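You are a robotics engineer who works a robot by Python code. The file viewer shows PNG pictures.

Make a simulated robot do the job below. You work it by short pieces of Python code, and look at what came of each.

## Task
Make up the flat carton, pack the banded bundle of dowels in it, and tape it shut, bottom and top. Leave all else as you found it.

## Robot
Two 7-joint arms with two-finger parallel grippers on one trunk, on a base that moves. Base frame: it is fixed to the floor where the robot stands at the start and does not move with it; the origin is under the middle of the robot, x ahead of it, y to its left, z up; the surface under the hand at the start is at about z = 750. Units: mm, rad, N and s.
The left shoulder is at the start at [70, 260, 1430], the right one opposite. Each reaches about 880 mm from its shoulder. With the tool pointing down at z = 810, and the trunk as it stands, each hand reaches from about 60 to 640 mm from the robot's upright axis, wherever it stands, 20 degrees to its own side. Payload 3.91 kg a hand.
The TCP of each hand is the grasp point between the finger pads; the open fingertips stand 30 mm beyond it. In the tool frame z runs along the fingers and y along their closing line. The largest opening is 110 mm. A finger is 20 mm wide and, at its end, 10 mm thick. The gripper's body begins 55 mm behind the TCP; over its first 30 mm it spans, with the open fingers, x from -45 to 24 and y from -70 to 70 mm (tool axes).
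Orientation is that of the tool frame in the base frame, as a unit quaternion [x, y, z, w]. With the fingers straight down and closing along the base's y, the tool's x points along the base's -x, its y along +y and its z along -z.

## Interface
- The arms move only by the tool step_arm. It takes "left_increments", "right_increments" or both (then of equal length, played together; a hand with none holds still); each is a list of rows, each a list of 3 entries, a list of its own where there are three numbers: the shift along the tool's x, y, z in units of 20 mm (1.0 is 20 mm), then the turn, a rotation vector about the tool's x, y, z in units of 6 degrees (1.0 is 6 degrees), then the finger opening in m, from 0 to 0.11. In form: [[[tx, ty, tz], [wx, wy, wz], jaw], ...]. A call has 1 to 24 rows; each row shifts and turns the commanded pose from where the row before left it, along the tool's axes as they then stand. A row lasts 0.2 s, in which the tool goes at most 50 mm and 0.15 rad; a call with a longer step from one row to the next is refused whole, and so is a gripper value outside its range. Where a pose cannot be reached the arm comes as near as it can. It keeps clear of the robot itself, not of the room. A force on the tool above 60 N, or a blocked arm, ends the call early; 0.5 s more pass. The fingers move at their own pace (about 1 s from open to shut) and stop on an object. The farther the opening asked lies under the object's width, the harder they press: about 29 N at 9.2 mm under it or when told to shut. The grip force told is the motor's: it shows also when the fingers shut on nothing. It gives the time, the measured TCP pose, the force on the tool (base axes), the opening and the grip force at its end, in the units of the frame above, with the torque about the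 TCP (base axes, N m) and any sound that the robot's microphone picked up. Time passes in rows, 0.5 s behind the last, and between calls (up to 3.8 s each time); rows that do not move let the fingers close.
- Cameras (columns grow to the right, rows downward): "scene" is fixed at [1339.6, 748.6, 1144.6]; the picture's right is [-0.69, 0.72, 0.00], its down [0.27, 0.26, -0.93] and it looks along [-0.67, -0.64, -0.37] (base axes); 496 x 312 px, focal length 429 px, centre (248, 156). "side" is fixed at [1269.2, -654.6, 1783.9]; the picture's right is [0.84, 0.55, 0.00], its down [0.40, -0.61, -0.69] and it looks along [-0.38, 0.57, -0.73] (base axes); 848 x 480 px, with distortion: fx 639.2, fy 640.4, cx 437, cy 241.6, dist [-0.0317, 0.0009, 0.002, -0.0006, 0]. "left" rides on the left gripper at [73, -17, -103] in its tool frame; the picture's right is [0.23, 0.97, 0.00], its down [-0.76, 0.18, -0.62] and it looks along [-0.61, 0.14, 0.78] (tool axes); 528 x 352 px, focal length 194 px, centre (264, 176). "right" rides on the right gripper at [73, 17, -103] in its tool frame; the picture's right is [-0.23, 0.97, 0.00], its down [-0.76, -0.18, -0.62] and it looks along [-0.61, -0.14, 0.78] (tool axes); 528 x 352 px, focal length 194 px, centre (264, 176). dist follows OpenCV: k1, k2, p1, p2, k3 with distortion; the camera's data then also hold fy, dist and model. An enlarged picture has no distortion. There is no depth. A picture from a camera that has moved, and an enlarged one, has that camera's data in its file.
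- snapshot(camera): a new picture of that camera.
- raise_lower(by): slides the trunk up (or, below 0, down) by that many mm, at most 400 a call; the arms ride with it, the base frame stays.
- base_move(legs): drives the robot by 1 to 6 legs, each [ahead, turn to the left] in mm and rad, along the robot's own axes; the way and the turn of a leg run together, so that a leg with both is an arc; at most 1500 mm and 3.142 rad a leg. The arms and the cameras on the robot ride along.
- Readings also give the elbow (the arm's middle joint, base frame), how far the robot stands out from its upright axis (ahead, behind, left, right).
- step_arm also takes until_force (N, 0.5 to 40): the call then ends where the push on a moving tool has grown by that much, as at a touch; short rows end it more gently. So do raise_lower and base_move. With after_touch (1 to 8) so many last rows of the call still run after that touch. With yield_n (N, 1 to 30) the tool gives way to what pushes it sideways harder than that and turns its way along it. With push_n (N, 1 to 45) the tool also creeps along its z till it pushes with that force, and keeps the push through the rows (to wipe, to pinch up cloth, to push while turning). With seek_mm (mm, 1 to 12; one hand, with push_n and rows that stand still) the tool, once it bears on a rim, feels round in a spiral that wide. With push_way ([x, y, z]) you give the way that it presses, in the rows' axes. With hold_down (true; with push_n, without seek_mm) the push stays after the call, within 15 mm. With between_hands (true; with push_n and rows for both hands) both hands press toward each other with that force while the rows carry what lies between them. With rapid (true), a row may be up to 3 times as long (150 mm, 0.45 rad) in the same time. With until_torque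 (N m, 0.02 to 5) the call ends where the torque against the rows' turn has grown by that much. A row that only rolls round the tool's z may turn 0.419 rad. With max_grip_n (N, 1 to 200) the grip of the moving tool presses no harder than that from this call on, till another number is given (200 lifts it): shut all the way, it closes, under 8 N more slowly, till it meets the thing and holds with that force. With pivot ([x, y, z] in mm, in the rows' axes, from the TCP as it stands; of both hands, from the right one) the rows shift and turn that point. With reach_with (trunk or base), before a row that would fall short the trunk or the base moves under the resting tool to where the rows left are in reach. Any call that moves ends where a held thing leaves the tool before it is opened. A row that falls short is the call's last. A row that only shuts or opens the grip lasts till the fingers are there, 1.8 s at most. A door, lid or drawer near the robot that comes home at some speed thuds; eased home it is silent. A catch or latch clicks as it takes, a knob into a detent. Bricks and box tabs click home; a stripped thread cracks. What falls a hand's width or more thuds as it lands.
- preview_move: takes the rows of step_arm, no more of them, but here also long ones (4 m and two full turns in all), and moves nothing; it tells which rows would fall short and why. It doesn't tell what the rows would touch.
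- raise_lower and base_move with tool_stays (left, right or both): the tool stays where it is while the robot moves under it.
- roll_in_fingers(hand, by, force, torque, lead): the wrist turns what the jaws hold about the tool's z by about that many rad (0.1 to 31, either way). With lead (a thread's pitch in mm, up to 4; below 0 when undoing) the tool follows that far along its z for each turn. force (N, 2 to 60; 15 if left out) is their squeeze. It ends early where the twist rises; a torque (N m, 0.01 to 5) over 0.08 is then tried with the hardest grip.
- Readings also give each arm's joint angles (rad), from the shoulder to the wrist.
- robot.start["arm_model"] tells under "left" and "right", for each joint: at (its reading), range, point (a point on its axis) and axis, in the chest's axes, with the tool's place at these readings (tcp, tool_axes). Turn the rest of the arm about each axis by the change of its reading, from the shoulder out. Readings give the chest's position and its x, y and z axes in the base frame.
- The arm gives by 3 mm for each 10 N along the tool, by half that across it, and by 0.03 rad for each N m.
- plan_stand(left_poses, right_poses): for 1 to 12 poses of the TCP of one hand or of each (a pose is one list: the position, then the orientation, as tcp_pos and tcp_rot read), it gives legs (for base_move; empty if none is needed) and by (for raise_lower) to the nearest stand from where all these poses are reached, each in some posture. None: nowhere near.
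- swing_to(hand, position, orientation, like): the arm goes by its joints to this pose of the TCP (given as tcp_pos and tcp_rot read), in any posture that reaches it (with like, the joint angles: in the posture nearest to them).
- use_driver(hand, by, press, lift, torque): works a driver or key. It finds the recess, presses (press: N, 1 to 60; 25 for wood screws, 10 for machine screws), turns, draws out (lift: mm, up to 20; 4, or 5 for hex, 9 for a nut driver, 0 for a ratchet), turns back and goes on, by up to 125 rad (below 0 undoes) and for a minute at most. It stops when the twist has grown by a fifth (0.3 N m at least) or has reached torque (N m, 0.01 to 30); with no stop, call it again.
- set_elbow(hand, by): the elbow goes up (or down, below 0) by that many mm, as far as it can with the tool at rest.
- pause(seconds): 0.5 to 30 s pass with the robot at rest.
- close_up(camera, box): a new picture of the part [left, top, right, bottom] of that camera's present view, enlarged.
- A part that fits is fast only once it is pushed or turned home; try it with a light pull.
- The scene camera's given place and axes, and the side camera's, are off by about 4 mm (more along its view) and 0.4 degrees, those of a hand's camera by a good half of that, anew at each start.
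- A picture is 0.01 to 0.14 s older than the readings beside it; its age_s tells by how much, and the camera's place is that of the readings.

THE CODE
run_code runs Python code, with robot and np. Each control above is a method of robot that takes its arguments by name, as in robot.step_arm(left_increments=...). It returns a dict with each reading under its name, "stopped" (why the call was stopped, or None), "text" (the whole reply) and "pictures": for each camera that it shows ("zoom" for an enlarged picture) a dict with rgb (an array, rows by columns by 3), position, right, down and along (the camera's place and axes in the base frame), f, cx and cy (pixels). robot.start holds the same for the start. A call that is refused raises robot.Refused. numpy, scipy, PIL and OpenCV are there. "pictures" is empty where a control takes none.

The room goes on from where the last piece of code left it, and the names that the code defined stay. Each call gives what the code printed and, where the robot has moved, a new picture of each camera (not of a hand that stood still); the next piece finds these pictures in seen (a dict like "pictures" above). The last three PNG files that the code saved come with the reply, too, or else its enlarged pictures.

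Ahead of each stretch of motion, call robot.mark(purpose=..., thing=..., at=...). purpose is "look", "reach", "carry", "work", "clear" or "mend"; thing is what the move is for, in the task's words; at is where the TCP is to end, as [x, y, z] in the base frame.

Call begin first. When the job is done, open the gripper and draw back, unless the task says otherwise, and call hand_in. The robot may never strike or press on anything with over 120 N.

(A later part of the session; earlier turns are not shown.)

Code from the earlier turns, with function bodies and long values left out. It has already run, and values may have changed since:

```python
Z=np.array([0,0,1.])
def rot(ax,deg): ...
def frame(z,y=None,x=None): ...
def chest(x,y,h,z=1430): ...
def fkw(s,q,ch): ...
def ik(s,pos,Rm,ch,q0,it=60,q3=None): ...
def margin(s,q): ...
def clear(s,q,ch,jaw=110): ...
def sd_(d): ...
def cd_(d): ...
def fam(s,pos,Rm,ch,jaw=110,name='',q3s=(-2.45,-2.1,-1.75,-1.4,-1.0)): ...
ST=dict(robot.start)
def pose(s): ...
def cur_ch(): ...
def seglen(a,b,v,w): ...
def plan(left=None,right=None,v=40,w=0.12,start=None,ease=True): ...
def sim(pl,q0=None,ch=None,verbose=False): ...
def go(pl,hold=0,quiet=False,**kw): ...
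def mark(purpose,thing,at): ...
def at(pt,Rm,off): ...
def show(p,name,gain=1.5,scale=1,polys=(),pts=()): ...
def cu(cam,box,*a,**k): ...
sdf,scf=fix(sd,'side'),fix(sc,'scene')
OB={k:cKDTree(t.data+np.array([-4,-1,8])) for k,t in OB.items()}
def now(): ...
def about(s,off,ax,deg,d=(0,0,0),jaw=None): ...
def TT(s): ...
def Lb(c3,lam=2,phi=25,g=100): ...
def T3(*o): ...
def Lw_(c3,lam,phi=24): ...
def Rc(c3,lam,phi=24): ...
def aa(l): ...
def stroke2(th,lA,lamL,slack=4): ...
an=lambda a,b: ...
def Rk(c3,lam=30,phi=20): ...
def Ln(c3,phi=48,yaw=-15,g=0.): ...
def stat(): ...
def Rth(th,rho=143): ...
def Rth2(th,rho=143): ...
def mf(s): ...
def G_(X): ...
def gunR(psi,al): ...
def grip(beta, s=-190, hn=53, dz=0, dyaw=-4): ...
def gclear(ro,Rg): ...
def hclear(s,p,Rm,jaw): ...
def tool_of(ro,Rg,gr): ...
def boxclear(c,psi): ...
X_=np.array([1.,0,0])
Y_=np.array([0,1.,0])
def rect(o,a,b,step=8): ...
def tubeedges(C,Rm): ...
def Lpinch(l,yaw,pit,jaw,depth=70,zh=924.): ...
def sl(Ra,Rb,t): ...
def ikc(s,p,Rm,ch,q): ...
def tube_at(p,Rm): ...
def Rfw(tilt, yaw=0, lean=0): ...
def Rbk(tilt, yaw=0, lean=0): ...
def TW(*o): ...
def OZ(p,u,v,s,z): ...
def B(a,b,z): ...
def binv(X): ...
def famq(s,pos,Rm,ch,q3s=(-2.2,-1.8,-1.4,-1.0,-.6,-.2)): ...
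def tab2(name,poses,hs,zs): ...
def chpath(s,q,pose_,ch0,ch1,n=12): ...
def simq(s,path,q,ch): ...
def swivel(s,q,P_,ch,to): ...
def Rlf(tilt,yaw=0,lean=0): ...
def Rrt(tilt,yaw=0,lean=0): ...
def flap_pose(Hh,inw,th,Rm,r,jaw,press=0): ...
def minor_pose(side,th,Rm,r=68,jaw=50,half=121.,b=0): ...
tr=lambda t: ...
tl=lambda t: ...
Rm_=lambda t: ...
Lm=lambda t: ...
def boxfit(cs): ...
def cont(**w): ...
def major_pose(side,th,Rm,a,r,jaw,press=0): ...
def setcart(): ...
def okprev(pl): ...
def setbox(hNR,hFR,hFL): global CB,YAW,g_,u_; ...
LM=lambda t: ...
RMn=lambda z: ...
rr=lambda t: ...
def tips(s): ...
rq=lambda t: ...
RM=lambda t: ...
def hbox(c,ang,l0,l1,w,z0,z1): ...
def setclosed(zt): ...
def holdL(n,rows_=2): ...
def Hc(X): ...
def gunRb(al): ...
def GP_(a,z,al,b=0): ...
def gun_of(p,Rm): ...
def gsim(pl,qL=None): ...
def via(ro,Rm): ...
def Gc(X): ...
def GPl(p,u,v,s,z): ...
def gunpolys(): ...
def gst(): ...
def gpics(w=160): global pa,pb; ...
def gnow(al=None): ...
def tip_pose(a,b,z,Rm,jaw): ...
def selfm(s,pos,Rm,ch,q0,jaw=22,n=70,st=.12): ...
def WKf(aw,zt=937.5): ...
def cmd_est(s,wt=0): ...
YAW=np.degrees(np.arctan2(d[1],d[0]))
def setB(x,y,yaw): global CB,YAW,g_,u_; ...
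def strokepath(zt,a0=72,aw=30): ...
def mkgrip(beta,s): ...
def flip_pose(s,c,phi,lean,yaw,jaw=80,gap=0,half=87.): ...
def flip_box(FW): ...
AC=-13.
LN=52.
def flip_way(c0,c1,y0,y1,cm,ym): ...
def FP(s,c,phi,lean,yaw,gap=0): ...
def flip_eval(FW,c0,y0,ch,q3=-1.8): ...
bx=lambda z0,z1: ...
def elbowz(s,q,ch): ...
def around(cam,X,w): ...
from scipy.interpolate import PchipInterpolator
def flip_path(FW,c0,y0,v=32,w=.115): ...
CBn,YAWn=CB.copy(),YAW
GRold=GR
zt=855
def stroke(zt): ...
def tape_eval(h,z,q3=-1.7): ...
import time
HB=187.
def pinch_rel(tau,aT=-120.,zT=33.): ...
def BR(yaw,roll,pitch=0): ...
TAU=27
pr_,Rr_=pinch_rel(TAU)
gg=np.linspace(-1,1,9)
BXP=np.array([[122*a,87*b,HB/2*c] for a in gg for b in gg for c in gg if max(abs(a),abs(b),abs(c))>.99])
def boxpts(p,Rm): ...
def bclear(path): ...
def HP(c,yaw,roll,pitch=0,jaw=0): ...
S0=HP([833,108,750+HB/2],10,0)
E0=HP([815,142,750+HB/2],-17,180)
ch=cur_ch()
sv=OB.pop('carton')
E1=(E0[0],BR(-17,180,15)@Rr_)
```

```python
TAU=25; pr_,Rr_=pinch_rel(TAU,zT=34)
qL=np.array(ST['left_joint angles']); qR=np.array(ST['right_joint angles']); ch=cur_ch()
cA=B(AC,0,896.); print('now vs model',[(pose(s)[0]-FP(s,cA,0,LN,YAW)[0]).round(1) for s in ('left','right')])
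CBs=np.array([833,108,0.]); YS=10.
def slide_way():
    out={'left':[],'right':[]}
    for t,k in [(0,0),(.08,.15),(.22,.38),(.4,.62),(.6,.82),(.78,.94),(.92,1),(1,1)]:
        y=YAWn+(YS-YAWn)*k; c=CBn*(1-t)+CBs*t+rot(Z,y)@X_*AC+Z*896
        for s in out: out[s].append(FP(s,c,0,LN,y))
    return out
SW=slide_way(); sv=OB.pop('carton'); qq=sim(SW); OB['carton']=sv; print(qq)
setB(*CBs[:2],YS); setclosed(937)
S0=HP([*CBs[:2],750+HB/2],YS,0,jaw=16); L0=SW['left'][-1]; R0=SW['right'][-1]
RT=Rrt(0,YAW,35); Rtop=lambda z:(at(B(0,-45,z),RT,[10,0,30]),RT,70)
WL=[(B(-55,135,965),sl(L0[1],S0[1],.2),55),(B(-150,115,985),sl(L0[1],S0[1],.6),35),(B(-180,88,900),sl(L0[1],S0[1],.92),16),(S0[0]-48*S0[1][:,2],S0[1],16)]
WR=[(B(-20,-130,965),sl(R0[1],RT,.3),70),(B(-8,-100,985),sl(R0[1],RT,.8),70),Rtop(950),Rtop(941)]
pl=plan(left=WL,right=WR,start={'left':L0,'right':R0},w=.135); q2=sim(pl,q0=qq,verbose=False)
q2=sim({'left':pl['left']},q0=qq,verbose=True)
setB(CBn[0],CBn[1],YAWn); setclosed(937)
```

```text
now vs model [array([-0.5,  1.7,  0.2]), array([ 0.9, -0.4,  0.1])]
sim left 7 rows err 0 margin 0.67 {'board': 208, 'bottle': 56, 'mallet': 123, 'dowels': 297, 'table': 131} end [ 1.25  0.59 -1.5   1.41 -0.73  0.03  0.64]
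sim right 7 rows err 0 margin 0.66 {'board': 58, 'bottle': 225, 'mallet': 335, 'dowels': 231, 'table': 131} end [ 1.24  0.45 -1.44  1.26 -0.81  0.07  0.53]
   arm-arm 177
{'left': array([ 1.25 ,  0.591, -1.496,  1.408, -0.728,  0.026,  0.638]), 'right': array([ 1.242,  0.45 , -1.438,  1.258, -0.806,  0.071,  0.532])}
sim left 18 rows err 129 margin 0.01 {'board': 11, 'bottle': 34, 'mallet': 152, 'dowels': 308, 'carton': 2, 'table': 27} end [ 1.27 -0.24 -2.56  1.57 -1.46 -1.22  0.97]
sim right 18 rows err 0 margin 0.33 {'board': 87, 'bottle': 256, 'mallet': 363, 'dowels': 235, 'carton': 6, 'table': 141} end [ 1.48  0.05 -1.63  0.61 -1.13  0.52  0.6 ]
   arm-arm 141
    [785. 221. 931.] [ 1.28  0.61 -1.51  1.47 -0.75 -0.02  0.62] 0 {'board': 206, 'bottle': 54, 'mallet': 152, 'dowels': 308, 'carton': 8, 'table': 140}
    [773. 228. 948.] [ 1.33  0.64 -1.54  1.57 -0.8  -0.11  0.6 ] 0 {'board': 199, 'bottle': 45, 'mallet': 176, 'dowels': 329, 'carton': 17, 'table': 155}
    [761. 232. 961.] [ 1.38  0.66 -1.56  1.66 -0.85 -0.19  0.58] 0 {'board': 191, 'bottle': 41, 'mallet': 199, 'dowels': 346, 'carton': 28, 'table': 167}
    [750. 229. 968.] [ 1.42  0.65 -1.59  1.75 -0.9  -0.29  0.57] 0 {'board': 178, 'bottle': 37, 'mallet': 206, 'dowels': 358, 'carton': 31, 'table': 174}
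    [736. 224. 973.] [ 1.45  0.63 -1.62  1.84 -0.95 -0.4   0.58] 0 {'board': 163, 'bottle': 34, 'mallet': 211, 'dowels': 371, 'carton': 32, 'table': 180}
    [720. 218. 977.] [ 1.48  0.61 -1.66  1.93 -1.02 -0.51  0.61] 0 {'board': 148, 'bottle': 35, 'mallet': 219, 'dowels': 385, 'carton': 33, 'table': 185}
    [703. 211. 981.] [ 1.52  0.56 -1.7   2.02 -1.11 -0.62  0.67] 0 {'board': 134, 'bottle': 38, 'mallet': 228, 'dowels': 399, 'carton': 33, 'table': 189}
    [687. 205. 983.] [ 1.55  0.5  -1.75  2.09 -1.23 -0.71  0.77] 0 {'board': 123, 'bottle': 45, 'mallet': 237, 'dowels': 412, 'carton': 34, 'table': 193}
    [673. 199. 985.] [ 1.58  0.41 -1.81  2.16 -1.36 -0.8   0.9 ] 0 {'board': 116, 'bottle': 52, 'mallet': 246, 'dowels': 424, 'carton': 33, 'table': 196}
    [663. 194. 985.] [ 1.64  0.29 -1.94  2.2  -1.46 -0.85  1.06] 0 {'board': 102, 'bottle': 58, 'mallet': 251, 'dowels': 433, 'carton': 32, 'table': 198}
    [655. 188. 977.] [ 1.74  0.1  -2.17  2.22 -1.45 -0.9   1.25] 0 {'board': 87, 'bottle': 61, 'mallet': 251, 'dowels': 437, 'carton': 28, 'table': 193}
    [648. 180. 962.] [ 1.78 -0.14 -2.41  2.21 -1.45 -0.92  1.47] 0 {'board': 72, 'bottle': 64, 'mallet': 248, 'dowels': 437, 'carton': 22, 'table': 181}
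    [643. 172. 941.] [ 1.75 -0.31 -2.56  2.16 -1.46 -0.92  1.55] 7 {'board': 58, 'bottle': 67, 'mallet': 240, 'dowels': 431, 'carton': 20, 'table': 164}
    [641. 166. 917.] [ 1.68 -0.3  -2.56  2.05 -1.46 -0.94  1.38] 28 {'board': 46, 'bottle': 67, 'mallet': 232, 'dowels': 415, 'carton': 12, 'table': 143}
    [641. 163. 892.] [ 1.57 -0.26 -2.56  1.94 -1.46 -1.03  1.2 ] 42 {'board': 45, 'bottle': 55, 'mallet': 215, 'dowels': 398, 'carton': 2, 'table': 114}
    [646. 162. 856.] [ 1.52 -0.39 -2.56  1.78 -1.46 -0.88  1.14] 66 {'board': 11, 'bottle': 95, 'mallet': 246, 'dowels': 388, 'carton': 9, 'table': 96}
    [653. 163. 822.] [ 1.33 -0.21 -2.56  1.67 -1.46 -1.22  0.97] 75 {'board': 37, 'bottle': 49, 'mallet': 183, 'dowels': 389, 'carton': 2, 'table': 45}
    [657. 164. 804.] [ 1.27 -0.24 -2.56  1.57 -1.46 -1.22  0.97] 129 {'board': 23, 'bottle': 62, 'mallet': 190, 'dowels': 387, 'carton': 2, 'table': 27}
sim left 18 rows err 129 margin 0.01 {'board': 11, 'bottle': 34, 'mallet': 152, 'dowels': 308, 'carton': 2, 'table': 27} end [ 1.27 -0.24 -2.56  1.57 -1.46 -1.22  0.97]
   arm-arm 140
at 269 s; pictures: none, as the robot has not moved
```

```python
setB(*CBs[:2],YS); setclosed(937)
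def evalpath(s,W,st,q0,w=.135,keys=('board','bottle','carton','table')):
    path=plan(**{s:W},start={s:st},w=w)[s]; q,mm,me,qs=simq(s,path,q0,ch); qs=np.array([q0]+qs)
    cl=[clear(s,q,ch,p[2]) for q,p in zip(qs[3:],path[3:])]
    return len(path)-1,me,mm,np.abs(np.diff(qs,axis=0)).max(),{k:min(c[k] for c in cl) for k in keys},qs
Pre=(S0[0]-48*S0[1][:,2],S0[1],16)
for q3 in (None,-1.2,-.9,-.6):
    q0,e=ik('left',L0[0],L0[1],ch,qq['left'],q3=q3); print('q0',q0.round(2),'elbow z',fkw('left',q0,ch)[2][3][0].round())
    for (t1,y1,l1),(t2,y2,l2),z2 in [((15,50,-5),(30,20,8),905),((10,45,5),(25,20,15),900),((10,45,5),(30,20,20),880),((20,50,-10),(45,20,0),900),((15,60,0),(35,35,5),890)]:
        WL=[(B(-60,130,965),sl(L0[1],Rfw(t1,y1,l1),.35),50),(B(-150,95,985),Rfw(t1,y1,l1),30),(B(-180,88,z2),Rfw(t2,y2,l2),16),Pre]
        n,me,mm,stp,c,qs=evalpath('left',WL,L0,q0); print('   ',n,'e%d m%.2f step %.2f'%(me,mm,stp),c,qs[-1].round(2),'q6min %.2f'%qs[:,5].min())
setB(CBn[0],CBn[1],YAWn); setclosed(937)
```

```text
q0 [ 1.25  0.59 -1.5   1.41 -0.73  0.03  0.64] elbow z [ 496.  488. 1162.]
    19 e28 m0.01 step 0.23 {'board': -7, 'bottle': 50, 'carton': 9, 'table': 39} [ 1.31 -0.39 -2.56  1.57 -1.46 -1.09  1.23] q6min -1.09
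    20 e27 m0.01 step 0.25 {'board': -7, 'bottle': 54, 'carton': 9, 'table': 39} [ 1.31 -0.39 -2.56  1.57 -1.46 -1.1   1.22] q6min -1.10
    20 e27 m0.01 step 0.26 {'board': -8, 'bottle': 54, 'carton': 7, 'table': 34} [ 1.31 -0.39 -2.56  1.57 -1.46 -1.1   1.22] q6min -1.10
    18 e122 m0.01 step 0.32 {'board': 3, 'bottle': 48, 'carton': 1, 'table': 25} [ 1.26 -0.21 -2.56  1.57 -1.46 -1.26  0.92] q6min -1.26
    19 e30 m0.01 step 0.22 {'board': -7, 'bottle': 54, 'carton': 5, 'table': 39} [ 1.32 -0.39 -2.56  1.57 -1.46 -1.09  1.24] q6min -1.09
q0 [ 1.11  0.56 -1.2   1.37 -0.92 -0.07  0.51] elbow z [ 487.  479. 1124.]
    19 e28 m0.01 step 0.23 {'board': -7, 'bottle': 50, 'carton': 9, 'table': 39} [ 1.31 -0.39 -2.56  1.57 -1.46 -1.09  1.23] q6min -1.09
    20 e27 m0.01 step 0.25 {'board': -7, 'bottle': 54, 'carton': 9, 'table': 39} [ 1.31 -0.39 -2.56  1.57 -1.46 -1.1   1.22] q6min -1.10
    20 e27 m0.01 step 0.26 {'board': -8, 'bottle': 54, 'carton': 7, 'table': 34} [ 1.31 -0.39 -2.56  1.57 -1.46 -1.1   1.22] q6min -1.10
    18 e122 m0.01 step 0.32 {'board': 3, 'bottle': 48, 'carton': 1, 'table': 25} [ 1.26 -0.21 -2.56  1.57 -1.46 -1.26  0.92] q6min -1.26
    19 e30 m0.01 step 0.22 {'board': -7, 'bottle': 54, 'carton': 5, 'table': 39} [ 1.32 -0.39 -2.56  1.57 -1.46 -1.09  1.24] q6min -1.09
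q0 [ 0.98  0.5  -0.9   1.33 -1.1  -0.2   0.37] elbow z [ 481.  460. 1088.]
    19 e28 m0.01 step 0.23 {'board': -7, 'bottle': 50, 'carton': 9, 'table': 39} [ 1.31 -0.39 -2.56  1.57 -1.46 -1.09  1.23] q6min -1.09
    20 e27 m0.01 step 0.25 {'board': -7, 'bottle': 54, 'carton': 9, 'table': 39} [ 1.31 -0.39 -2.56  1.57 -1.46 -1.1   1.22] q6min -1.10
    20 e27 m0.01 step 0.26 {'board': -8, 'bottle': 54, 'carton': 7, 'table': 34} [ 1.31 -0.39 -2.56  1.57 -1.46 -1.1   1.22] q6min -1.10
    18 e122 m0.01 step 0.32 {'board': 3, 'bottle': 48, 'carton': 1, 'table': 25} [ 1.26 -0.21 -2.56  1.57 -1.46 -1.26  0.92] q6min -1.26
    19 e30 m0.01 step 0.22 {'board': -7, 'bottle': 54, 'carton': 5, 'table': 39} [ 1.32 -0.39 -2.56  1.57 -1.46 -1.09  1.24] q6min -1.09
q0 [ 0.87  0.4  -0.6   1.28 -1.28 -0.36  0.25] elbow z [ 477.  431. 1055.]
    19 e28 m0.01 step 0.23 {'board': -7, 'bottle': 50, 'carton': 9, 'table': 39} [ 1.31 -0.39 -2.56  1.57 -1.46 -1.09  1.23] q6min -1.09
    20 e27 m0.01 step 0.25 {'board': -7, 'bottle': 54, 'carton': 9, 'table': 39} [ 1.31 -0.39 -2.56  1.57 -1.46 -1.1   1.22] q6min -1.10
    20 e27 m0.01 step 0.26 {'board': -8, 'bottle': 54, 'carton': 7, 'table': 34} [ 1.31 -0.39 -2.56  1.57 -1.46 -1.1   1.22] q6min -1.10
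    18 e122 m0.01 step 0.32 {'board': 3, 'bottle': 48, 'carton': 1, 'table': 25} [ 1.26 -0.21 -2.56  1.57 -1.46 -1.26  0.92] q6min -1.26
    19 e30 m0.01 step 0.25 {'board': -7, 'bottle': 54, 'carton': 5, 'table': 39} [ 1.32 -0.39 -2.56  1.57 -1.46 -1.09  1.24] q6min -1.09
at 269 s; pictures: none, as the robot has not moved
```

```python
setB(*CBs[:2],YS); setclosed(937)
rng=np.random.default_rng(0); res=[]
t0=time.time()
for q3 in (None,-1.0):
    q0,e=ik('left',L0[0],L0[1],ch,qq['left'],q3=q3); print('q0',q0.round(2))
    for (a1,b1,z1),(t1,y1,l1),(t2,y2,l2),z2 in [((-90,100,1000),(62,-25,0),(68,0,0),930),((-110,90,990),(65,-15,0),(70,0,0),920),((-90,100,1000),(72,-15,0),(75,0,0),930),((-90,100,1000),(75,0,0),(75,5,0),930),((-90,100,1000),(65,0,-30),(70,5,-10),930),((-110,90,990),(68,5,-25),(70,8,-10),920)]:
        R1=Rfw(t1,y1,l1)
        WL=[(B(-40,128,965),sl(L0[1],R1,.3),50),(B(a1,b1,z1),R1,30),(B(-178,88,z2),Rfw(t2,y2,l2),16),Pre]
        n,me,mm,stp,c,qs=evalpath('left',WL,L0,q0); print('   ',n,'e%d m%.2f step %.2f'%(me,mm,stp),c,qs[-1].round(2),'q6min %.2f'%qs[:,5].min())
setB(CBn[0],CBn[1],YAWn); setclosed(937)
```

```text
q0 [ 1.25  0.59 -1.5   1.41 -0.73  0.03  0.64]
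    25 e27 m0.01 step 1.00 {'board': 52, 'bottle': 38, 'carton': 11, 'table': 34} [ 0.44  0.26 -1.58  1.62  1.4  -0.87 -2.84] q6min -1.12
    23 e20 m0.01 step 1.11 {'board': 53, 'bottle': 40, 'carton': 11, 'table': 34} [ 0.44  0.26 -1.58  1.62  1.4  -0.87 -2.84] q6min -1.13
    26 e23 m0.01 step 0.64 {'board': 51, 'bottle': 33, 'carton': 11, 'table': 34} [ 0.43  0.26 -1.56  1.63  1.39 -0.86 -2.85] q6min -1.04
    25 e0 m0.09 step 0.20 {'board': 46, 'bottle': 43, 'carton': 11, 'table': 34} [ 1.14  0.15 -2.22  1.72 -0.77 -1.65 -0.14] q6min -1.91
    24 e7 m0.01 step 0.71 {'board': 51, 'bottle': 25, 'carton': 11, 'table': 34} [ 0.45  0.26 -1.59  1.62  1.4  -0.87 -2.84] q6min -0.99
    23 e9 m0.01 step 0.67 {'board': 51, 'bottle': 31, 'carton': 10, 'table': 34} [ 0.44  0.26 -1.57  1.62  1.39 -0.86 -2.85] q6min -1.02
q0 [ 1.02  0.52 -1.    1.35 -1.04 -0.15  0.42]
    25 e27 m0.01 step 1.19 {'board': 52, 'bottle': 38, 'carton': 11, 'table': 34} [ 0.44  0.26 -1.58  1.62  1.4  -0.87 -2.84] q6min -1.10
    23 e20 m0.01 step 1.00 {'board': 53, 'bottle': 40, 'carton': 11, 'table': 34} [ 0.44  0.26 -1.58  1.62  1.4  -0.87 -2.84] q6min -1.11
    26 e23 m0.01 step 0.55 {'board': 51, 'bottle': 33, 'carton': 11, 'table': 34} [ 0.43  0.26 -1.56  1.63  1.39 -0.86 -2.85] q6min -1.04
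    25 e0 m0.10 step 0.37 {'board': 46, 'bottle': 43, 'carton': 11, 'table': 34} [ 1.14  0.15 -2.22  1.72 -0.77 -1.65 -0.14] q6min -1.91
    24 e7 m0.01 step 0.70 {'board': 51, 'bottle': 25, 'carton': 11, 'table': 34} [ 0.45  0.26 -1.59  1.62  1.4  -0.87 -2.84] q6min -0.96
    23 e9 m0.01 step 0.63 {'board': 51, 'bottle': 31, 'carton': 10, 'table': 34} [ 0.44  0.26 -1.57  1.62  1.39 -0.86 -2.85] q6min -0.98
at 269 s; pictures: none, as the robot has not moved
```

```python
sv=OB.pop('carton')
def famq(P_,ch,q3s=(-2.2,-1.9,-1.6,-1.3,-1.0,-.7),q7=-2.2):
    out=[]; 
    for q3 in q3s:
        q,e=ik('left',P_[0],P_[1],ch,[.6,.3,q3,1.4,.9,-.6,q7],q3=q3,it=40)
        out.append('      --       ' if e>1 else '%5.1f%5.1f%5.1f'%tuple(q[4:]))
    return ' |'.join(out)
for (cx,cy,yw) in [(833,108,10),(850,60,0),(865,10,-10),(880,-14,-15)]:
    S=HP([cx,cy,750+HB/2],yw,0); Pr=(S[0]-45*S[1][:,2],S[1]); print('box',cx,cy,yw,S[0].round(),hclear('left',*Pr,16),hclear('left',*S[:2],16),{k:v[0] for k,v in bclear([S]).items()})
    for bxx,h,z in [(169,7,1264),(169,7,1200),(169,7,1330),(169,20,1264),(80,7,1264),(80,7,1200)]:
        print('   ',(bxx,h,z),famq(Pr,chest(bxx,-2,h,z)))
OB['carton']=sv
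```

```text
box 833 108 10 [700. 171. 784.] {'board': 61, 'bottle': 52, 'mallet': 175, 'dowels': 400} {'board': 54, 'bottle': 36, 'mallet': 170, 'dowels': 363} {'table': 0, 'board': 70, 'bottle': 110, 'mallet': 216, 'dowels': 114}
    (169, 7, 1264)       --        |      --        |  1.4 -0.9 -2.8 |  1.2 -0.7 -2.9 |      --        |      --       
    (169, 7, 1200)       --        |      --        |      --        |      --        |      --        |      --       
    (169, 7, 1330)   1.3 -1.1 -2.2 |  1.3 -1.0 -2.4 |  1.2 -0.8 -2.5 |  1.1 -0.6 -2.7 |  0.9 -0.5 -2.9 |      --       
    (169, 20, 1264)   1.2 -1.2 -2.2 |  1.2 -1.0 -2.5 |  1.1 -0.8 -2.7 |  1.0 -0.7 -2.9 |      --        |      --       
    (80, 7, 1264)   0.7 -1.3 -1.6 |  1.0 -1.1 -2.1 |  1.0 -1.0 -2.4 |  1.0 -0.8 -2.6 |  0.9 -0.7 -2.9 |      --       
    (80, 7, 1200)   0.8 -1.4 -1.7 |  1.2 -1.2 -2.3 |  1.2 -1.1 -2.6 |  1.1 -1.0 -2.8 |      --        |      --       
box 850 60 0 [730. 146. 784.] {'board': 62, 'bottle': 50, 'mallet': 184, 'dowels': 368} {'board': 57, 'bottle': 53, 'mallet': 191, 'dowels': 328} {'table': 0, 'board': 55, 'bottle': 147, 'mallet': 256, 'dowels': 109}
    (169, 7, 1264)   1.2 -1.1 -2.2 |  1.1 -1.0 -2.4 |  1.0 -0.9 -2.6 |  0.9 -0.7 -2.8 |  0.8 -0.6 -2.9 |      --       
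    (169, 7, 1200)       --        |  1.4 -1.1 -2.7 |  1.2 -1.0 -2.8 |  1.1 -0.9 -3.0 |      --        |      --       
    (169, 7, 1330)   1.0 -1.0 -1.9 |  1.0 -0.9 -2.2 |  0.9 -0.7 -2.4 |  0.8 -0.6 -2.6 |  0.7 -0.5 -2.8 |      --       
    (169, 20, 1264)   0.8 -1.1 -1.9 |  0.8 -0.9 -2.2 |  0.8 -0.8 -2.5 |  0.7 -0.7 -2.7 |  0.5 -0.6 -3.0 |      --       
    (80, 7, 1264)   0.5 -1.1 -1.5 |  0.6 -1.0 -1.9 |  0.7 -0.8 -2.2 |  0.6 -0.7 -2.4 |  0.6 -0.6 -2.7 |  0.5 -0.5 -3.0
    (80, 7, 1200)   0.4 -1.2 -1.4 |  0.6 -1.1 -1.9 |  0.7 -1.0 -2.2 |  0.7 -0.9 -2.5 |  0.6 -0.8 -2.8 |      --       
box 865 10 -10 [762. 115. 784.] {'board': 63, 'bottle': 63, 'mallet': 204, 'dowels': 334} {'board': 63, 'bottle': 73, 'mallet': 207, 'dowels': 294} {'table': 0, 'board': 54, 'bottle': 190, 'mallet': 286, 'dowels': 82}
    (169, 7, 1264)   0.8 -1.0 -1.9 |  0.8 -0.9 -2.1 |  0.7 -0.8 -2.3 |  0.6 -0.7 -2.6 |  0.5 -0.6 -2.8 |  0.3 -0.5 -3.0
    (169, 7, 1200)   0.8 -1.1 -1.9 |  0.8 -1.0 -2.2 |  0.7 -0.9 -2.4 |  0.6 -0.9 -2.6 |  0.5 -0.8 -2.8 |      --       
    (169, 7, 1330)   0.8 -0.8 -1.8 |  0.7 -0.7 -2.0 |  0.7 -0.6 -2.3 |  0.6 -0.5 -2.5 |  0.5 -0.4 -2.7 |  0.3 -0.3 -2.9
    (169, 20, 1264)   0.5 -0.9 -1.7 |  0.5 -0.8 -2.0 |  0.5 -0.7 -2.3 |  0.4 -0.6 -2.5 |  0.3 -0.5 -2.8 |      --       
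    (80, 7, 1264)   0.4 -0.8 -1.4 |  0.4 -0.8 -1.8 |  0.4 -0.7 -2.0 |  0.4 -0.6 -2.3 |  0.3 -0.5 -2.6 |  0.2 -0.5 -2.8
    (80, 7, 1200)   0.3 -0.9 -1.4 |  0.4 -0.9 -1.7 |  0.4 -0.8 -2.0 |  0.3 -0.8 -2.3 |  0.3 -0.7 -2.6 |  0.2 -0.7 -2.8
box 880 -14 -15 [786. 100. 784.] {'board': 67, 'bottle': 68, 'mallet': 204, 'dowels': 306} {'board': 73, 'bottle': 70, 'mallet': 210, 'dowels': 266} {'table': 0, 'board': 67, 'bottle': 217, 'mallet': 302, 'dowels': 65}
    (169, 7, 1264)   0.6 -0.9 -1.7 |  0.6 -0.8 -2.0 |  0.5 -0.7 -2.2 |  0.4 -0.6 -2.4 |  0.3 -0.6 -2.7 |  0.2 -0.5 -2.9
    (169, 7, 1200)   0.6 -1.0 -1.7 |  0.6 -0.9 -2.0 |  0.5 -0.9 -2.2 |  0.4 -0.8 -2.4 |  0.3 -0.8 -2.7 |  0.2 -0.7 -2.9
    (169, 7, 1330)   0.6 -0.7 -1.7 |  0.6 -0.6 -1.9 |  0.5 -0.5 -2.2 |  0.5 -0.4 -2.4 |  0.3 -0.4 -2.6 |  0.2 -0.3 -2.9
    (169, 20, 1264)   0.4 -0.7 -1.6 |  0.4 -0.6 -1.9 |  0.3 -0.6 -2.2 |  0.3 -0.5 -2.5 |  0.2 -0.5 -2.7 |      --       
    (80, 7, 1264)   0.4 -0.7 -1.4 |  0.3 -0.6 -1.7 |  0.3 -0.5 -2.0 |  0.3 -0.5 -2.2 |  0.2 -0.4 -2.5 |  0.1 -0.4 -2.8
    (80, 7, 1200)   0.3 -0.8 -1.3 |  0.3 -0.7 -1.6 |  0.2 -0.7 -1.9 |  0.2 -0.7 -2.2 |  0.1 -0.6 -2.5 |  0.1 -0.6 -2.8
at 269 s; pictures: none, as the robot has not moved
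```

```python
def slide_way(ys=(0,6,12,15,15,13,8,3,0),ds=(2,8,15,21,23,21,14,8,2)):
    c=CBn.copy(); y0=YAWn; out={s:[FP(s,c+rot(Z,y0)@X_*AC+Z*896,0,LN,y0)] for s in ('left','right')}
    for y,d in zip(ys,ds):
        c=c-rot(Z,(y+y0)/2)@Y_*d; y0=y
        for s in out: out[s].append(FP(s,c+rot(Z,y)@X_*AC+Z*896,0,LN,y))
    return out,c,y0
SW,CBs,YS=slide_way(); print(CBs,YS)
for s in SW: SW[s].append(FP(s,CBs+rot(Z,YS)@X_*AC+Z*896,0,LN,YS,gap=18))
sv=OB.pop('carton'); qq=sim(SW); OB['carton']=sv
setB(*CBs[:2],YS); setclosed(937)
S0=HP([*CBs[:2],750+HB/2],YS,0,jaw=16); Pre=(S0[0]-45*S0[1][:,2],S0[1],16)
for dz in (80,110):
  ch=chest(169.7,-1.5,7.1,1264+dz); L0=(SW['left'][-1][0]+Z*dz,SW['left'][-1][1],70); R0=(SW['right'][-1][0]+Z*dz,SW['right'][-1][1],70)
  RT=Rrt(0,YAW,42); Rtop=lambda z:(at(B(-25,-45,z),RT,[10,0,30]),RT,70)
  n,me,mm,stp,c,qs=evalpath('right',[Rtop(960),Rtop(941)],R0,qq['right'],w=.06); print('R',n,'e%d m%.2f step %.2f'%(me,mm,stp),c,qs[-1].round(2))
  for q3 in (None,):
    q0,e=ik('left',L0[0],L0[1],ch,qq['left'],q3=q3); print('q0',q0.round(2),L0[0].round())
    for (a1,b1,z1),(t1,y1,l1),(t2,y2,l2),z2 in [((-90,115,1000),(62,-25,0),(68,-10,0),930),((-110,110,990),(65,-25,0),(70,-10,0),920),((-70,110,1000),(72,-25,0),(75,-10,0),930),((-70,110,1000),(70,-35,0),(70,-15,0),930),((-90,110,1000),(65,0,-30),(70,0,-15),930),((-70,110,990),(68,0,-35),(70,0,-20),920)]:
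        R1=Rfw(t1,y1,l1)
        WL=[(B(a1,b1,z1),R1,30),(B(-175,88,z2),Rfw(t2,y2,l2),16),Pre]
        n,me,mm,stp,c,qs=evalpath('left',WL,L0,q0); print('   ',n,'e%d m%.2f step %.2f'%(me,mm,stp),c,qs[-1].round(2),'q6min %.2f'%qs[:,5].min())
setB(CBn[0],CBn[1],YAWn); setclosed(937)
```

```text
[844.557  58.406   0.   ] 0
sim left 10 rows err 0 margin 0.68 {'board': 181, 'bottle': 41, 'mallet': 123, 'dowels': 251, 'table': 131} end [ 1.31  0.43 -1.56  1.13 -0.78  0.26  0.46]
sim right 10 rows err 0 margin 0.63 {'board': 60, 'bottle': 225, 'mallet': 334, 'dowels': 222, 'table': 131} end [ 1.18  0.63 -1.38  1.47 -0.77 -0.07  0.66]
   arm-arm 177
R 8 e0 m0.51 step 0.07 {'board': 110, 'bottle': 283, 'carton': 6, 'table': 193} [ 1.21  0.35 -1.41  1.02 -0.93  0.25  0.73]
q0 [ 1.31  0.44 -1.56  1.13 -0.78  0.26  0.46] [ 822.  190. 1002.]
    25 e0 m0.18 step 0.45 {'board': 46, 'bottle': 46, 'carton': 9, 'table': 32} [ 0.73  0.23 -2.12  1.29  1.02 -0.95 -1.99] q6min -0.99
    23 e0 m0.18 step 0.37 {'board': 48, 'bottle': 40, 'carton': 9, 'table': 32} [ 0.72  0.23 -2.11  1.29  1.02 -0.94 -2.  ] q6min -0.96
    26 e0 m0.06 step 0.31 {'board': 47, 'bottle': 45, 'carton': 9, 'table': 32} [ 0.71  0.24 -2.09  1.29  1.02 -0.93 -2.02] q6min -0.94
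    27 e0 m0.30 step 0.29 {'board': 50, 'bottle': 40, 'carton': 9, 'table': 32} [ 0.68  0.25 -2.03  1.29  1.01 -0.89 -2.06] q6min -0.90
    25 e0 m0.32 step 0.30 {'board': 50, 'bottle': 39, 'carton': 9, 'table': 32} [ 0.68  0.25 -2.02  1.29  1.01 -0.89 -2.07] q6min -0.89
    26 e0 m0.40 step 0.21 {'board': 53, 'bottle': 29, 'carton': 7, 'table': 32} [ 0.66  0.25 -1.99  1.29  1.01 -0.87 -2.1 ] q6min -0.87
R 8 e0 m0.55 step 0.09 {'board': 117, 'bottle': 283, 'carton': 6, 'table': 193} [ 1.18  0.31 -1.44  0.94 -0.89  0.28  0.68]
q0 [ 1.31  0.44 -1.56  1.13 -0.78  0.26  0.46] [ 822.  190. 1032.]
    25 e0 m0.24 step 0.38 {'board': 46, 'bottle': 46, 'carton': 9, 'table': 32} [ 0.68  0.2  -2.11  1.15  0.95 -0.88 -1.9 ] q6min -0.94
    23 e0 m0.25 step 0.31 {'board': 48, 'bottle': 40, 'carton': 9, 'table': 32} [ 0.67  0.2  -2.09  1.15  0.95 -0.87 -1.91] q6min -0.90
    26 e0 m0.12 step 0.27 {'board': 47, 'bottle': 45, 'carton': 9, 'table': 32} [ 0.66  0.2  -2.07  1.15  0.95 -0.86 -1.93] q6min -0.88
    27 e0 m0.34 step 0.25 {'board': 50, 'bottle': 40, 'carton': 9, 'table': 32} [ 0.65  0.21 -2.04  1.15  0.95 -0.84 -1.96] q6min -0.86
    24 e0 m0.36 step 0.28 {'board': 50, 'bottle': 36, 'carton': 9, 'table': 32} [ 0.64  0.21 -2.03  1.15  0.95 -0.83 -1.96] q6min -0.84
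    26 e0 m0.44 step 0.19 {'board': 53, 'bottle': 28, 'carton': 6, 'table': 32} [ 0.63  0.21 -2.    1.15  0.95 -0.81 -1.99] q6min -0.81
at 269 s; pictures: none, as the robot has not moved
```

```python
ch=chest(169.7,-1.5,7.1,1354)
def KP(k): return (np.array(k[:3]),BR(k[3],k[4],k[5])@Rr_,0)
def kpath(K,PPf,v=35,w=.12):
    K=np.array(K,float); L=[seglen(PPf(a),PPf(b),v,w) for a,b in zip(K[:-1],K[1:])]
    f=PchipInterpolator(np.r_[0,np.cumsum(L)],K); N=int(np.ceil(sum(L)))+2; sp=np.ones(N); sp[0]=.35; sp[1]=.7; sp[-1]=.4; sp[-2]=.75
    KK=f(np.r_[0,np.cumsum(sp)]/sp.sum()*sum(L)); return KK,[PPf(k) for k in KK]
E0=HP([815,142,750+HB/2],-17,180); PV=11
K=[[*S0[0],YS,0,0],[*(S0[0]+[5,0,50]),YS,0,0],[750,142,950,-2,22,0],[765,135,1025,-5,70,0],[760,120,1040,-9,125,2],[715,105,1010,-15,165,7],[*(E0[0]+[8,0,65]),-17,180,PV]]
KK,path=kpath(K,KP); q0,e=ik('left',S0[0],S0[1],ch,[.68,.25,-2.02,1.29,1.01,-.89,-2.07])
path2=path+[KP([*(E0[0]+[8*t,0,65*t]),-17,180,PV]) for t in (.5,0)]
sv=OB.pop('carton'); sim({'left':path2},q0={'left':q0,'right':qq['right']},ch=ch,verbose=True); OB['carton']=sv
print(bclear(path))
```

```text
[726. 144. 796.] [ 0.69  0.2  -1.95  1.1   0.81 -0.8  -1.9 ] 0 {'board': 55, 'bottle': 54, 'mallet': 181, 'dowels': 334, 'table': 25}
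    [728. 144. 819.] [ 0.72  0.23 -1.95  1.21  0.83 -0.86 -1.95] 0 {'board': 55, 'bottle': 54, 'mallet': 186, 'dowels': 332, 'table': 49}
    [732. 144. 854.] [ 0.78  0.27 -1.96  1.34  0.86 -0.94 -2.03] 0 {'board': 56, 'bottle': 55, 'mallet': 198, 'dowels': 329, 'table': 83}
    [739. 143. 892.] [ 0.86  0.27 -1.99  1.45  0.91 -1.07 -2.18] 0 {'board': 52, 'bottle': 68, 'mallet': 217, 'dowels': 329, 'table': 121}
    [746. 143. 927.] [ 0.95  0.25 -2.06  1.52  0.99 -1.21 -2.34] 0 {'board': 48, 'bottle': 79, 'mallet': 237, 'dowels': 332, 'table': 156}
    [750. 142. 951.] [ 1.04  0.22 -2.15  1.55  1.08 -1.32 -2.47] 0 {'board': 44, 'bottle': 82, 'mallet': 252, 'dowels': 336, 'table': 180}
    [753. 141. 967.] [ 1.09  0.17 -2.22  1.54  1.18 -1.4  -2.62] 0 {'board': 38, 'bottle': 87, 'mallet': 261, 'dowels': 340, 'table': 196}
    [756. 140. 981.] [ 1.07  0.12 -2.22  1.49  1.44 -1.43 -2.98] 0 {'board': 34, 'bottle': 95, 'mallet': 271, 'dowels': 344, 'table': 203}
    [759. 140. 994.] [ 1.2   0.04 -2.43  1.49  1.46 -1.6  -2.91] 0 {'board': 30, 'bottle': 97, 'mallet': 274, 'dowels': 347, 'table': 214}
    [ 761.  139. 1004.] [ 1.28 -0.02 -2.55  1.49  1.45 -1.7  -2.9 ] 0 {'board': 28, 'bottle': 96, 'mallet': 280, 'dowels': 351, 'table': 219}
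    [ 763.  138. 1013.] [ 1.32  0.13 -2.22  1.65  0.15 -1.69 -2.04] 0 {'board': 26, 'bottle': 135, 'mallet': 316, 'dowels': 354, 'table': 221}
    [ 764.  136. 1020.] [ 1.33  0.11 -2.22  1.64  0.08 -1.73 -2.08] 0 {'board': 23, 'bottle': 138, 'mallet': 321, 'dowels': 356, 'table': 222}
    [ 765.  135. 1024.] [ 1.33  0.09 -2.22  1.63 -0.01 -1.76 -2.1 ] 0 {'board': 20, 'bottle': 141, 'mallet': 325, 'dowels': 359, 'table': 222}
    [ 765.  134. 1027.] [ 1.33  0.07 -2.22  1.61 -0.1  -1.79 -2.12] 0 {'board': 16, 'bottle': 142, 'mallet': 328, 'dowels': 360, 'table': 220}
    [ 765.  132. 1030.] [ 1.32  0.05 -2.22  1.59 -0.19 -1.83 -2.14] 0 {'board': 13, 'bottle': 144, 'mallet': 331, 'dowels': 362, 'table': 218}
    [ 764.  131. 1033.] [ 1.32  0.04 -2.22  1.57 -0.29 -1.86 -2.15] 0 {'board': 10, 'bottle': 146, 'mallet': 331, 'dowels': 364, 'table': 217}
    [ 764.  129. 1035.] [ 1.31  0.02 -2.22  1.55 -0.38 -1.89 -2.17] 0 {'board': 8, 'bottle': 147, 'mallet': 327, 'dowels': 366, 'table': 216}
    [ 763.  127. 1037.] [ 1.31  0.   -2.22  1.53 -0.48 -1.91 -2.18] 0 {'board': 7, 'bottle': 149, 'mallet': 324, 'dowels': 367, 'table': 214}
    [ 763.  125. 1038.] [ 1.3  -0.01 -2.22  1.5  -0.59 -1.94 -2.19] 0 {'board': 6, 'bottle': 148, 'mallet': 320, 'dowels': 369, 'table': 214}
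    [ 762.  123. 1039.] [ 1.28 -0.02 -2.22  1.48 -0.69 -1.97 -2.19] 0 {'board': 6, 'bottle': 143, 'mallet': 316, 'dowels': 370, 'table': 212}
    [ 761.  121. 1040.] [ 1.27 -0.04 -2.22  1.45 -0.81 -2.   -2.19] 0 {'board': 7, 'bottle': 138, 'mallet': 313, 'dowels': 371, 'table': 205}
    [ 759.  119. 1040.] [ 1.3  -0.06 -2.31  1.46 -0.74 -2.   -2.29] 0 {'board': 10, 'bottle': 133, 'mallet': 309, 'dowels': 372, 'table': 199}
    [ 755.  117. 1038.] [ 1.33 -0.09 -2.42  1.47 -0.62 -2.   -2.42] 0 {'board': 15, 'bottle': 127, 'mallet': 305, 'dowels': 374, 'table': 192}
    [ 749.  115. 1034.] [ 1.36 -0.14 -2.56  1.5  -0.47 -2.   -2.57] 4 {'board': 22, 'bottle': 121, 'mallet': 299, 'dowels': 377, 'table': 184}
    [ 741.  112. 1029.] [ 1.35 -0.14 -2.56  1.48 -0.61 -2.   -2.54] 8 {'board': 18, 'bottle': 116, 'mallet': 290, 'dowels': 375, 'table': 174}
    [ 732.  110. 1023.] [ 1.38 -0.19 -2.56  1.53 -0.46 -2.   -2.69] 17 {'board': 1, 'bottle': 144, 'mallet': 323, 'dowels': 385, 'table': 188}
    [ 722.  107. 1016.] [ 1.32 -0.16 -2.56  1.47 -0.88 -2.   -2.51] 56 {'board': 7, 'bottle': 110, 'mallet': 277, 'dowels': 373, 'table': 153}
    [ 712.  104. 1007.] [ 1.35 -0.2  -2.56  1.52 -0.7  -2.   -2.68] 33 {'board': -18, 'bottle': 138, 'mallet': 309, 'dowels': 386, 'table': 164}
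    [700. 100. 992.] [ 1.26 -0.18 -2.56  1.44 -1.08 -2.   -2.55] 41 {'board': -1, 'bottle': 112, 'mallet': 271, 'dowels': 374, 'table': 129}
    [689.  97. 976.] [ 1.23 -0.19 -2.56  1.43 -1.16 -2.   -2.56] 47 {'board': -5, 'bottle': 113, 'mallet': 269, 'dowels': 376, 'table': 117}
    [683.  95. 968.] [ 1.21 -0.2  -2.56  1.43 -1.2  -2.   -2.58] 50 {'board': -8, 'bottle': 114, 'mallet': 269, 'dowels': 378, 'table': 111}
    [679.  95. 936.] [ 1.15 -0.2  -2.56  1.39 -1.13 -2.   -2.65] 57 {'board': -9, 'bottle': 109, 'mallet': 269, 'dowels': 382, 'table': 88}
    [675.  95. 903.] [ 1.06 -0.22 -2.56  1.25 -1.21 -2.   -2.55] 64 {'board': -4, 'bottle': 105, 'mallet': 257, 'dowels': 380, 'table': 61}
sim left 33 rows err 64 margin 0.01 {'board': -18, 'bottle': 54, 'mallet': 181, 'dowels': 329, 'table': 25} end [ 1.06 -0.22 -2.56  1.25 -1.21 -2.   -2.55]
   arm-arm 107
{'table': [0, 12, 35, 67, 88, 100, 104, 104, 103, 103, 102, 102, 101, 101, 102, 104, 108, 97, 83, 72, 62, 55, 51, 46, 43, 41, 39, 39, 39, 33, 26, 22], 'board': [50, 51, 60, 72, 84, 94, 102, 105, 107, 109, 111, 113, 114, 113, 108, 102, 99, 101, 108, 109, 111, 114, 115, 114, 112, 109, 106, 102, 97, 89, 80, 75], 'bottle': [145, 146, 147, 149, 150, 152, 155, 159, 164, 169, 171, 173, 175, 178, 176, 169, 160, 150, 141, 133, 128, 126, 127, 124, 119, 112, 102, 92, 79, 65, 55, 50], 'mallet': [258, 258, 258, 257, 259, 265, 271, 276, 282, 288, 295, 300, 300, 294, 282, 265, 248, 232, 218, 206, 198, 193, 191, 193, 195, 192, 186, 178, 167, 156, 149, 145], 'dowels': [114, 114, 111, 107, 107, 112, 114, 112, 108, 102, 97, 91, 89, 90, 92, 94, 94, 94, 93, 92, 91, 91, 94, 99, 107, 116, 126, 137, 147, 158, 167, 171]}
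at 269 s; pictures: none, as the robot has not moved
```

```python
K=[[*S0[0],YS,0,0],[*(S0[0]+[4,0,40]),YS,0,0],[740,135,865,3,-20,0],[750,115,905,6,-70,0],[750,100,945,2,-120,3],[715,95,975,-11,-162,8],[*(E0[0]+[8,0,68]),-17,-180,PV]]
KK,path=kpath(K,KP)
path2=path+[KP([*(E0[0]+[8*t,0,68*t]),-17,180,PV]) for t in (.5,0)]
sv=OB.pop('carton'); sim({'left':path2},q0={'left':q0,'right':qq['right']},ch=ch,verbose=True); OB['carton']=sv
print(bclear(path))
```

```text
[726. 144. 798.] [ 0.69  0.2  -1.95  1.11  0.81 -0.81 -1.9 ] 0 {'board': 55, 'bottle': 54, 'mallet': 181, 'dowels': 334, 'table': 27}
    [728. 144. 821.] [ 0.73  0.23 -1.95  1.22  0.83 -0.86 -1.95] 0 {'board': 55, 'bottle': 54, 'mallet': 187, 'dowels': 332, 'table': 51}
    [732. 143. 840.] [ 0.75  0.26 -1.93  1.29  0.83 -0.88 -1.95] 0 {'board': 57, 'bottle': 55, 'mallet': 192, 'dowels': 328, 'table': 69}
    [736. 139. 854.] [ 0.75  0.29 -1.87  1.34  0.8  -0.84 -1.86] 0 {'board': 61, 'bottle': 57, 'mallet': 195, 'dowels': 324, 'table': 83}
    [740. 135. 864.] [ 0.73  0.31 -1.82  1.37  0.78 -0.78 -1.75] 0 {'board': 65, 'bottle': 59, 'mallet': 196, 'dowels': 321, 'table': 92}
    [742. 133. 872.] [ 0.72  0.32 -1.78  1.39  0.77 -0.73 -1.67] 0 {'board': 69, 'bottle': 61, 'mallet': 196, 'dowels': 320, 'table': 100}
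    [744. 130. 878.] [ 0.71  0.33 -1.75  1.4   0.76 -0.68 -1.58] 0 {'board': 72, 'bottle': 62, 'mallet': 195, 'dowels': 319, 'table': 107}
    [746. 127. 883.] [ 0.69  0.34 -1.72  1.4   0.75 -0.62 -1.49] 0 {'board': 73, 'bottle': 57, 'mallet': 193, 'dowels': 318, 'table': 106}
    [747. 124. 888.] [ 0.67  0.34 -1.69  1.39  0.75 -0.56 -1.4 ] 0 {'board': 74, 'bottle': 51, 'mallet': 192, 'dowels': 317, 'table': 105}
    [748. 121. 893.] [ 0.66  0.34 -1.66  1.38  0.76 -0.5  -1.31] 0 {'board': 75, 'bottle': 46, 'mallet': 190, 'dowels': 316, 'table': 104}
    [749. 119. 897.] [ 0.64  0.33 -1.64  1.37  0.77 -0.43 -1.23] 0 {'board': 77, 'bottle': 42, 'mallet': 188, 'dowels': 316, 'table': 102}
    [750. 116. 902.] [ 0.62  0.33 -1.61  1.35  0.78 -0.37 -1.14] 0 {'board': 79, 'bottle': 38, 'mallet': 187, 'dowels': 316, 'table': 101}
    [750. 114. 907.] [ 0.6   0.32 -1.59  1.34  0.79 -0.3  -1.05] 0 {'board': 80, 'bottle': 36, 'mallet': 187, 'dowels': 317, 'table': 102}
    [750. 112. 913.] [ 0.58  0.31 -1.56  1.32  0.8  -0.24 -0.96] 0 {'board': 81, 'bottle': 34, 'mallet': 186, 'dowels': 318, 'table': 102}
    [750. 109. 918.] [ 0.56  0.31 -1.53  1.31  0.81 -0.18 -0.86] 0 {'board': 81, 'bottle': 34, 'mallet': 187, 'dowels': 319, 'table': 104}
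    [750. 107. 924.] [ 0.54  0.29 -1.5   1.29  0.82 -0.12 -0.77] 0 {'board': 80, 'bottle': 37, 'mallet': 188, 'dowels': 321, 'table': 106}
    [750. 105. 929.] [ 0.53  0.28 -1.48  1.27  0.83 -0.06 -0.68] 0 {'board': 77, 'bottle': 40, 'mallet': 190, 'dowels': 323, 'table': 108}
    [750. 103. 934.] [ 0.51  0.27 -1.44  1.26  0.84 -0.01 -0.58] 0 {'board': 74, 'bottle': 45, 'mallet': 192, 'dowels': 324, 'table': 112}
    [750. 101. 940.] [ 0.49  0.25 -1.41  1.24  0.84  0.04 -0.49] 0 {'board': 71, 'bottle': 52, 'mallet': 195, 'dowels': 326, 'table': 108}
    [750. 100. 945.] [ 0.47  0.24 -1.38  1.23  0.85  0.08 -0.39] 0 {'board': 69, 'bottle': 59, 'mallet': 199, 'dowels': 329, 'table': 103}
    [749.  99. 950.] [ 0.46  0.22 -1.35  1.23  0.85  0.12 -0.3 ] 0 {'board': 66, 'bottle': 66, 'mallet': 203, 'dowels': 332, 'table': 99}
    [745.  98. 956.] [ 0.44  0.22 -1.32  1.24  0.85  0.15 -0.21] 0 {'board': 62, 'bottle': 69, 'mallet': 207, 'dowels': 338, 'table': 97}
    [740.  97. 963.] [ 0.42  0.22 -1.29  1.27  0.84  0.17 -0.12] 0 {'board': 58, 'bottle': 72, 'mallet': 211, 'dowels': 346, 'table': 97}
    [734.  96. 968.] [ 0.4   0.23 -1.27  1.3   0.83  0.19 -0.04] 0 {'board': 52, 'bottle': 76, 'mallet': 215, 'dowels': 354, 'table': 97}
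    [726.  95. 972.] [ 0.38  0.23 -1.25  1.34  0.82  0.19  0.05] 0 {'board': 42, 'bottle': 80, 'mallet': 219, 'dowels': 363, 'table': 98}
    [718.  95. 975.] [ 0.35  0.24 -1.23  1.37  0.81  0.2   0.14] 0 {'board': 32, 'bottle': 85, 'mallet': 223, 'dowels': 371, 'table': 98}
    [710.  95. 975.] [ 0.32  0.24 -1.21  1.4   0.8   0.2   0.22] 0 {'board': 23, 'bottle': 92, 'mallet': 226, 'dowels': 379, 'table': 97}
    [698.  95. 974.] [ 0.29  0.24 -1.19  1.44  0.8   0.19  0.3 ] 0 {'board': 16, 'bottle': 91, 'mallet': 230, 'dowels': 388, 'table': 98}
    [689.  95. 972.] [ 0.26  0.25 -1.18  1.48  0.79  0.18  0.36] 0 {'board': 11, 'bottle': 90, 'mallet': 234, 'dowels': 396, 'table': 98}
    [683.  95. 971.] [ 0.24  0.25 -1.17  1.5   0.79  0.17  0.39] 0 {'board': 10, 'bottle': 90, 'mallet': 236, 'dowels': 401, 'table': 98}
    [679.  95. 937.] [ 0.22  0.21 -1.17  1.36  0.8   0.28  0.44] 0 {'board': 14, 'bottle': 81, 'mallet': 223, 'dowels': 392, 'table': 64}
    [675.  95. 903.] [ 0.2   0.16 -1.14  1.2   0.82  0.39  0.5 ] 0 {'board': 20, 'bottle': 79, 'mallet': 214, 'dowels': 387, 'table': 30}
sim left 32 rows err 0 margin 0.56 {'board': 10, 'bottle': 34, 'mallet': 181, 'dowels': 316, 'table': 27} end [ 0.2   0.16 -1.14  1.2   0.82  0.39  0.5 ]
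   arm-arm 129
{'table': [0, 14, 37, 56, 70, 81, 90, 99, 106, 114, 121, 129, 137, 146, 154, 162, 161, 146, 132, 118, 105, 94, 84, 75, 67, 59, 51, 42, 34, 28, 25], 'board': [50, 52, 60, 72, 90, 106, 113, 116, 117, 119, 121, 122, 122, 122, 122, 123, 124, 126, 127, 128, 129, 127, 121, 114, 107, 100, 94, 89, 82, 77, 74], 'bottle': [145, 146, 147, 148, 148, 142, 134, 126, 118, 111, 105, 100, 98, 93, 89, 87, 85, 86, 88, 90, 91, 91, 91, 89, 87, 84, 80, 74, 64, 56, 50], 'mallet': [258, 258, 258, 260, 265, 268, 268, 265, 258, 248, 235, 223, 211, 200, 190, 182, 176, 173, 172, 174, 177, 175, 171, 163, 151, 138, 128, 123, 129, 138, 145], 'dowels': [114, 113, 111, 106, 103, 105, 110, 114, 118, 121, 121, 122, 125, 129, 133, 138, 143, 147, 152, 155, 155, 153, 149, 144, 139, 136, 140, 148, 159, 167, 171]}
at 269 s; pictures: none, as the robot has not moved
```

```python
mark('mend','carton',SW['right'][-2][0])
r=go({s:SW[s][:-1] for s in SW},push_n=12,between_hands=True); now()
pa=cu('side',around('side',CBs+Z*850,330),'a.png',0,1.3,1.5)
setB(*CBs[:2],YS); setclosed(937); show(pa,'a.png',1.3,1.5,polys=bx(750,935.5))
```

```text
l [819.4 171.8 921.6] F [-0.1 14.2  0.3] T [ 0.29  0.03 -0.1 ] gap 68.9 0.0 q [ 1.3   0.41 -1.53  1.15 -0.79  0.2   0.48]
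r [823.9 -56.2 923.9] F [  0.5 -14.7   0.6] T [-0.28  0.01  0.13] gap 70.9 0.0 q [ 1.18  0.58 -1.36  1.45 -0.8  -0.11  0.67]
   err l [-2.8  0.  -0.2] 0.7 deg
   err r [ 1.7 -1.3  2.1] 1.1 deg
{'left': {'board': 198, 'bottle': 108, 'mallet': 160, 'dowels': 253, 'carton': -5, 'table': 132}, 'right': {'board': 76, 'bottle': 333, 'mallet': 444, 'dowels': 246, 'carton': 112, 'table': 134}}
at 271 s; pictures: scene, right, left, side, a.png
```

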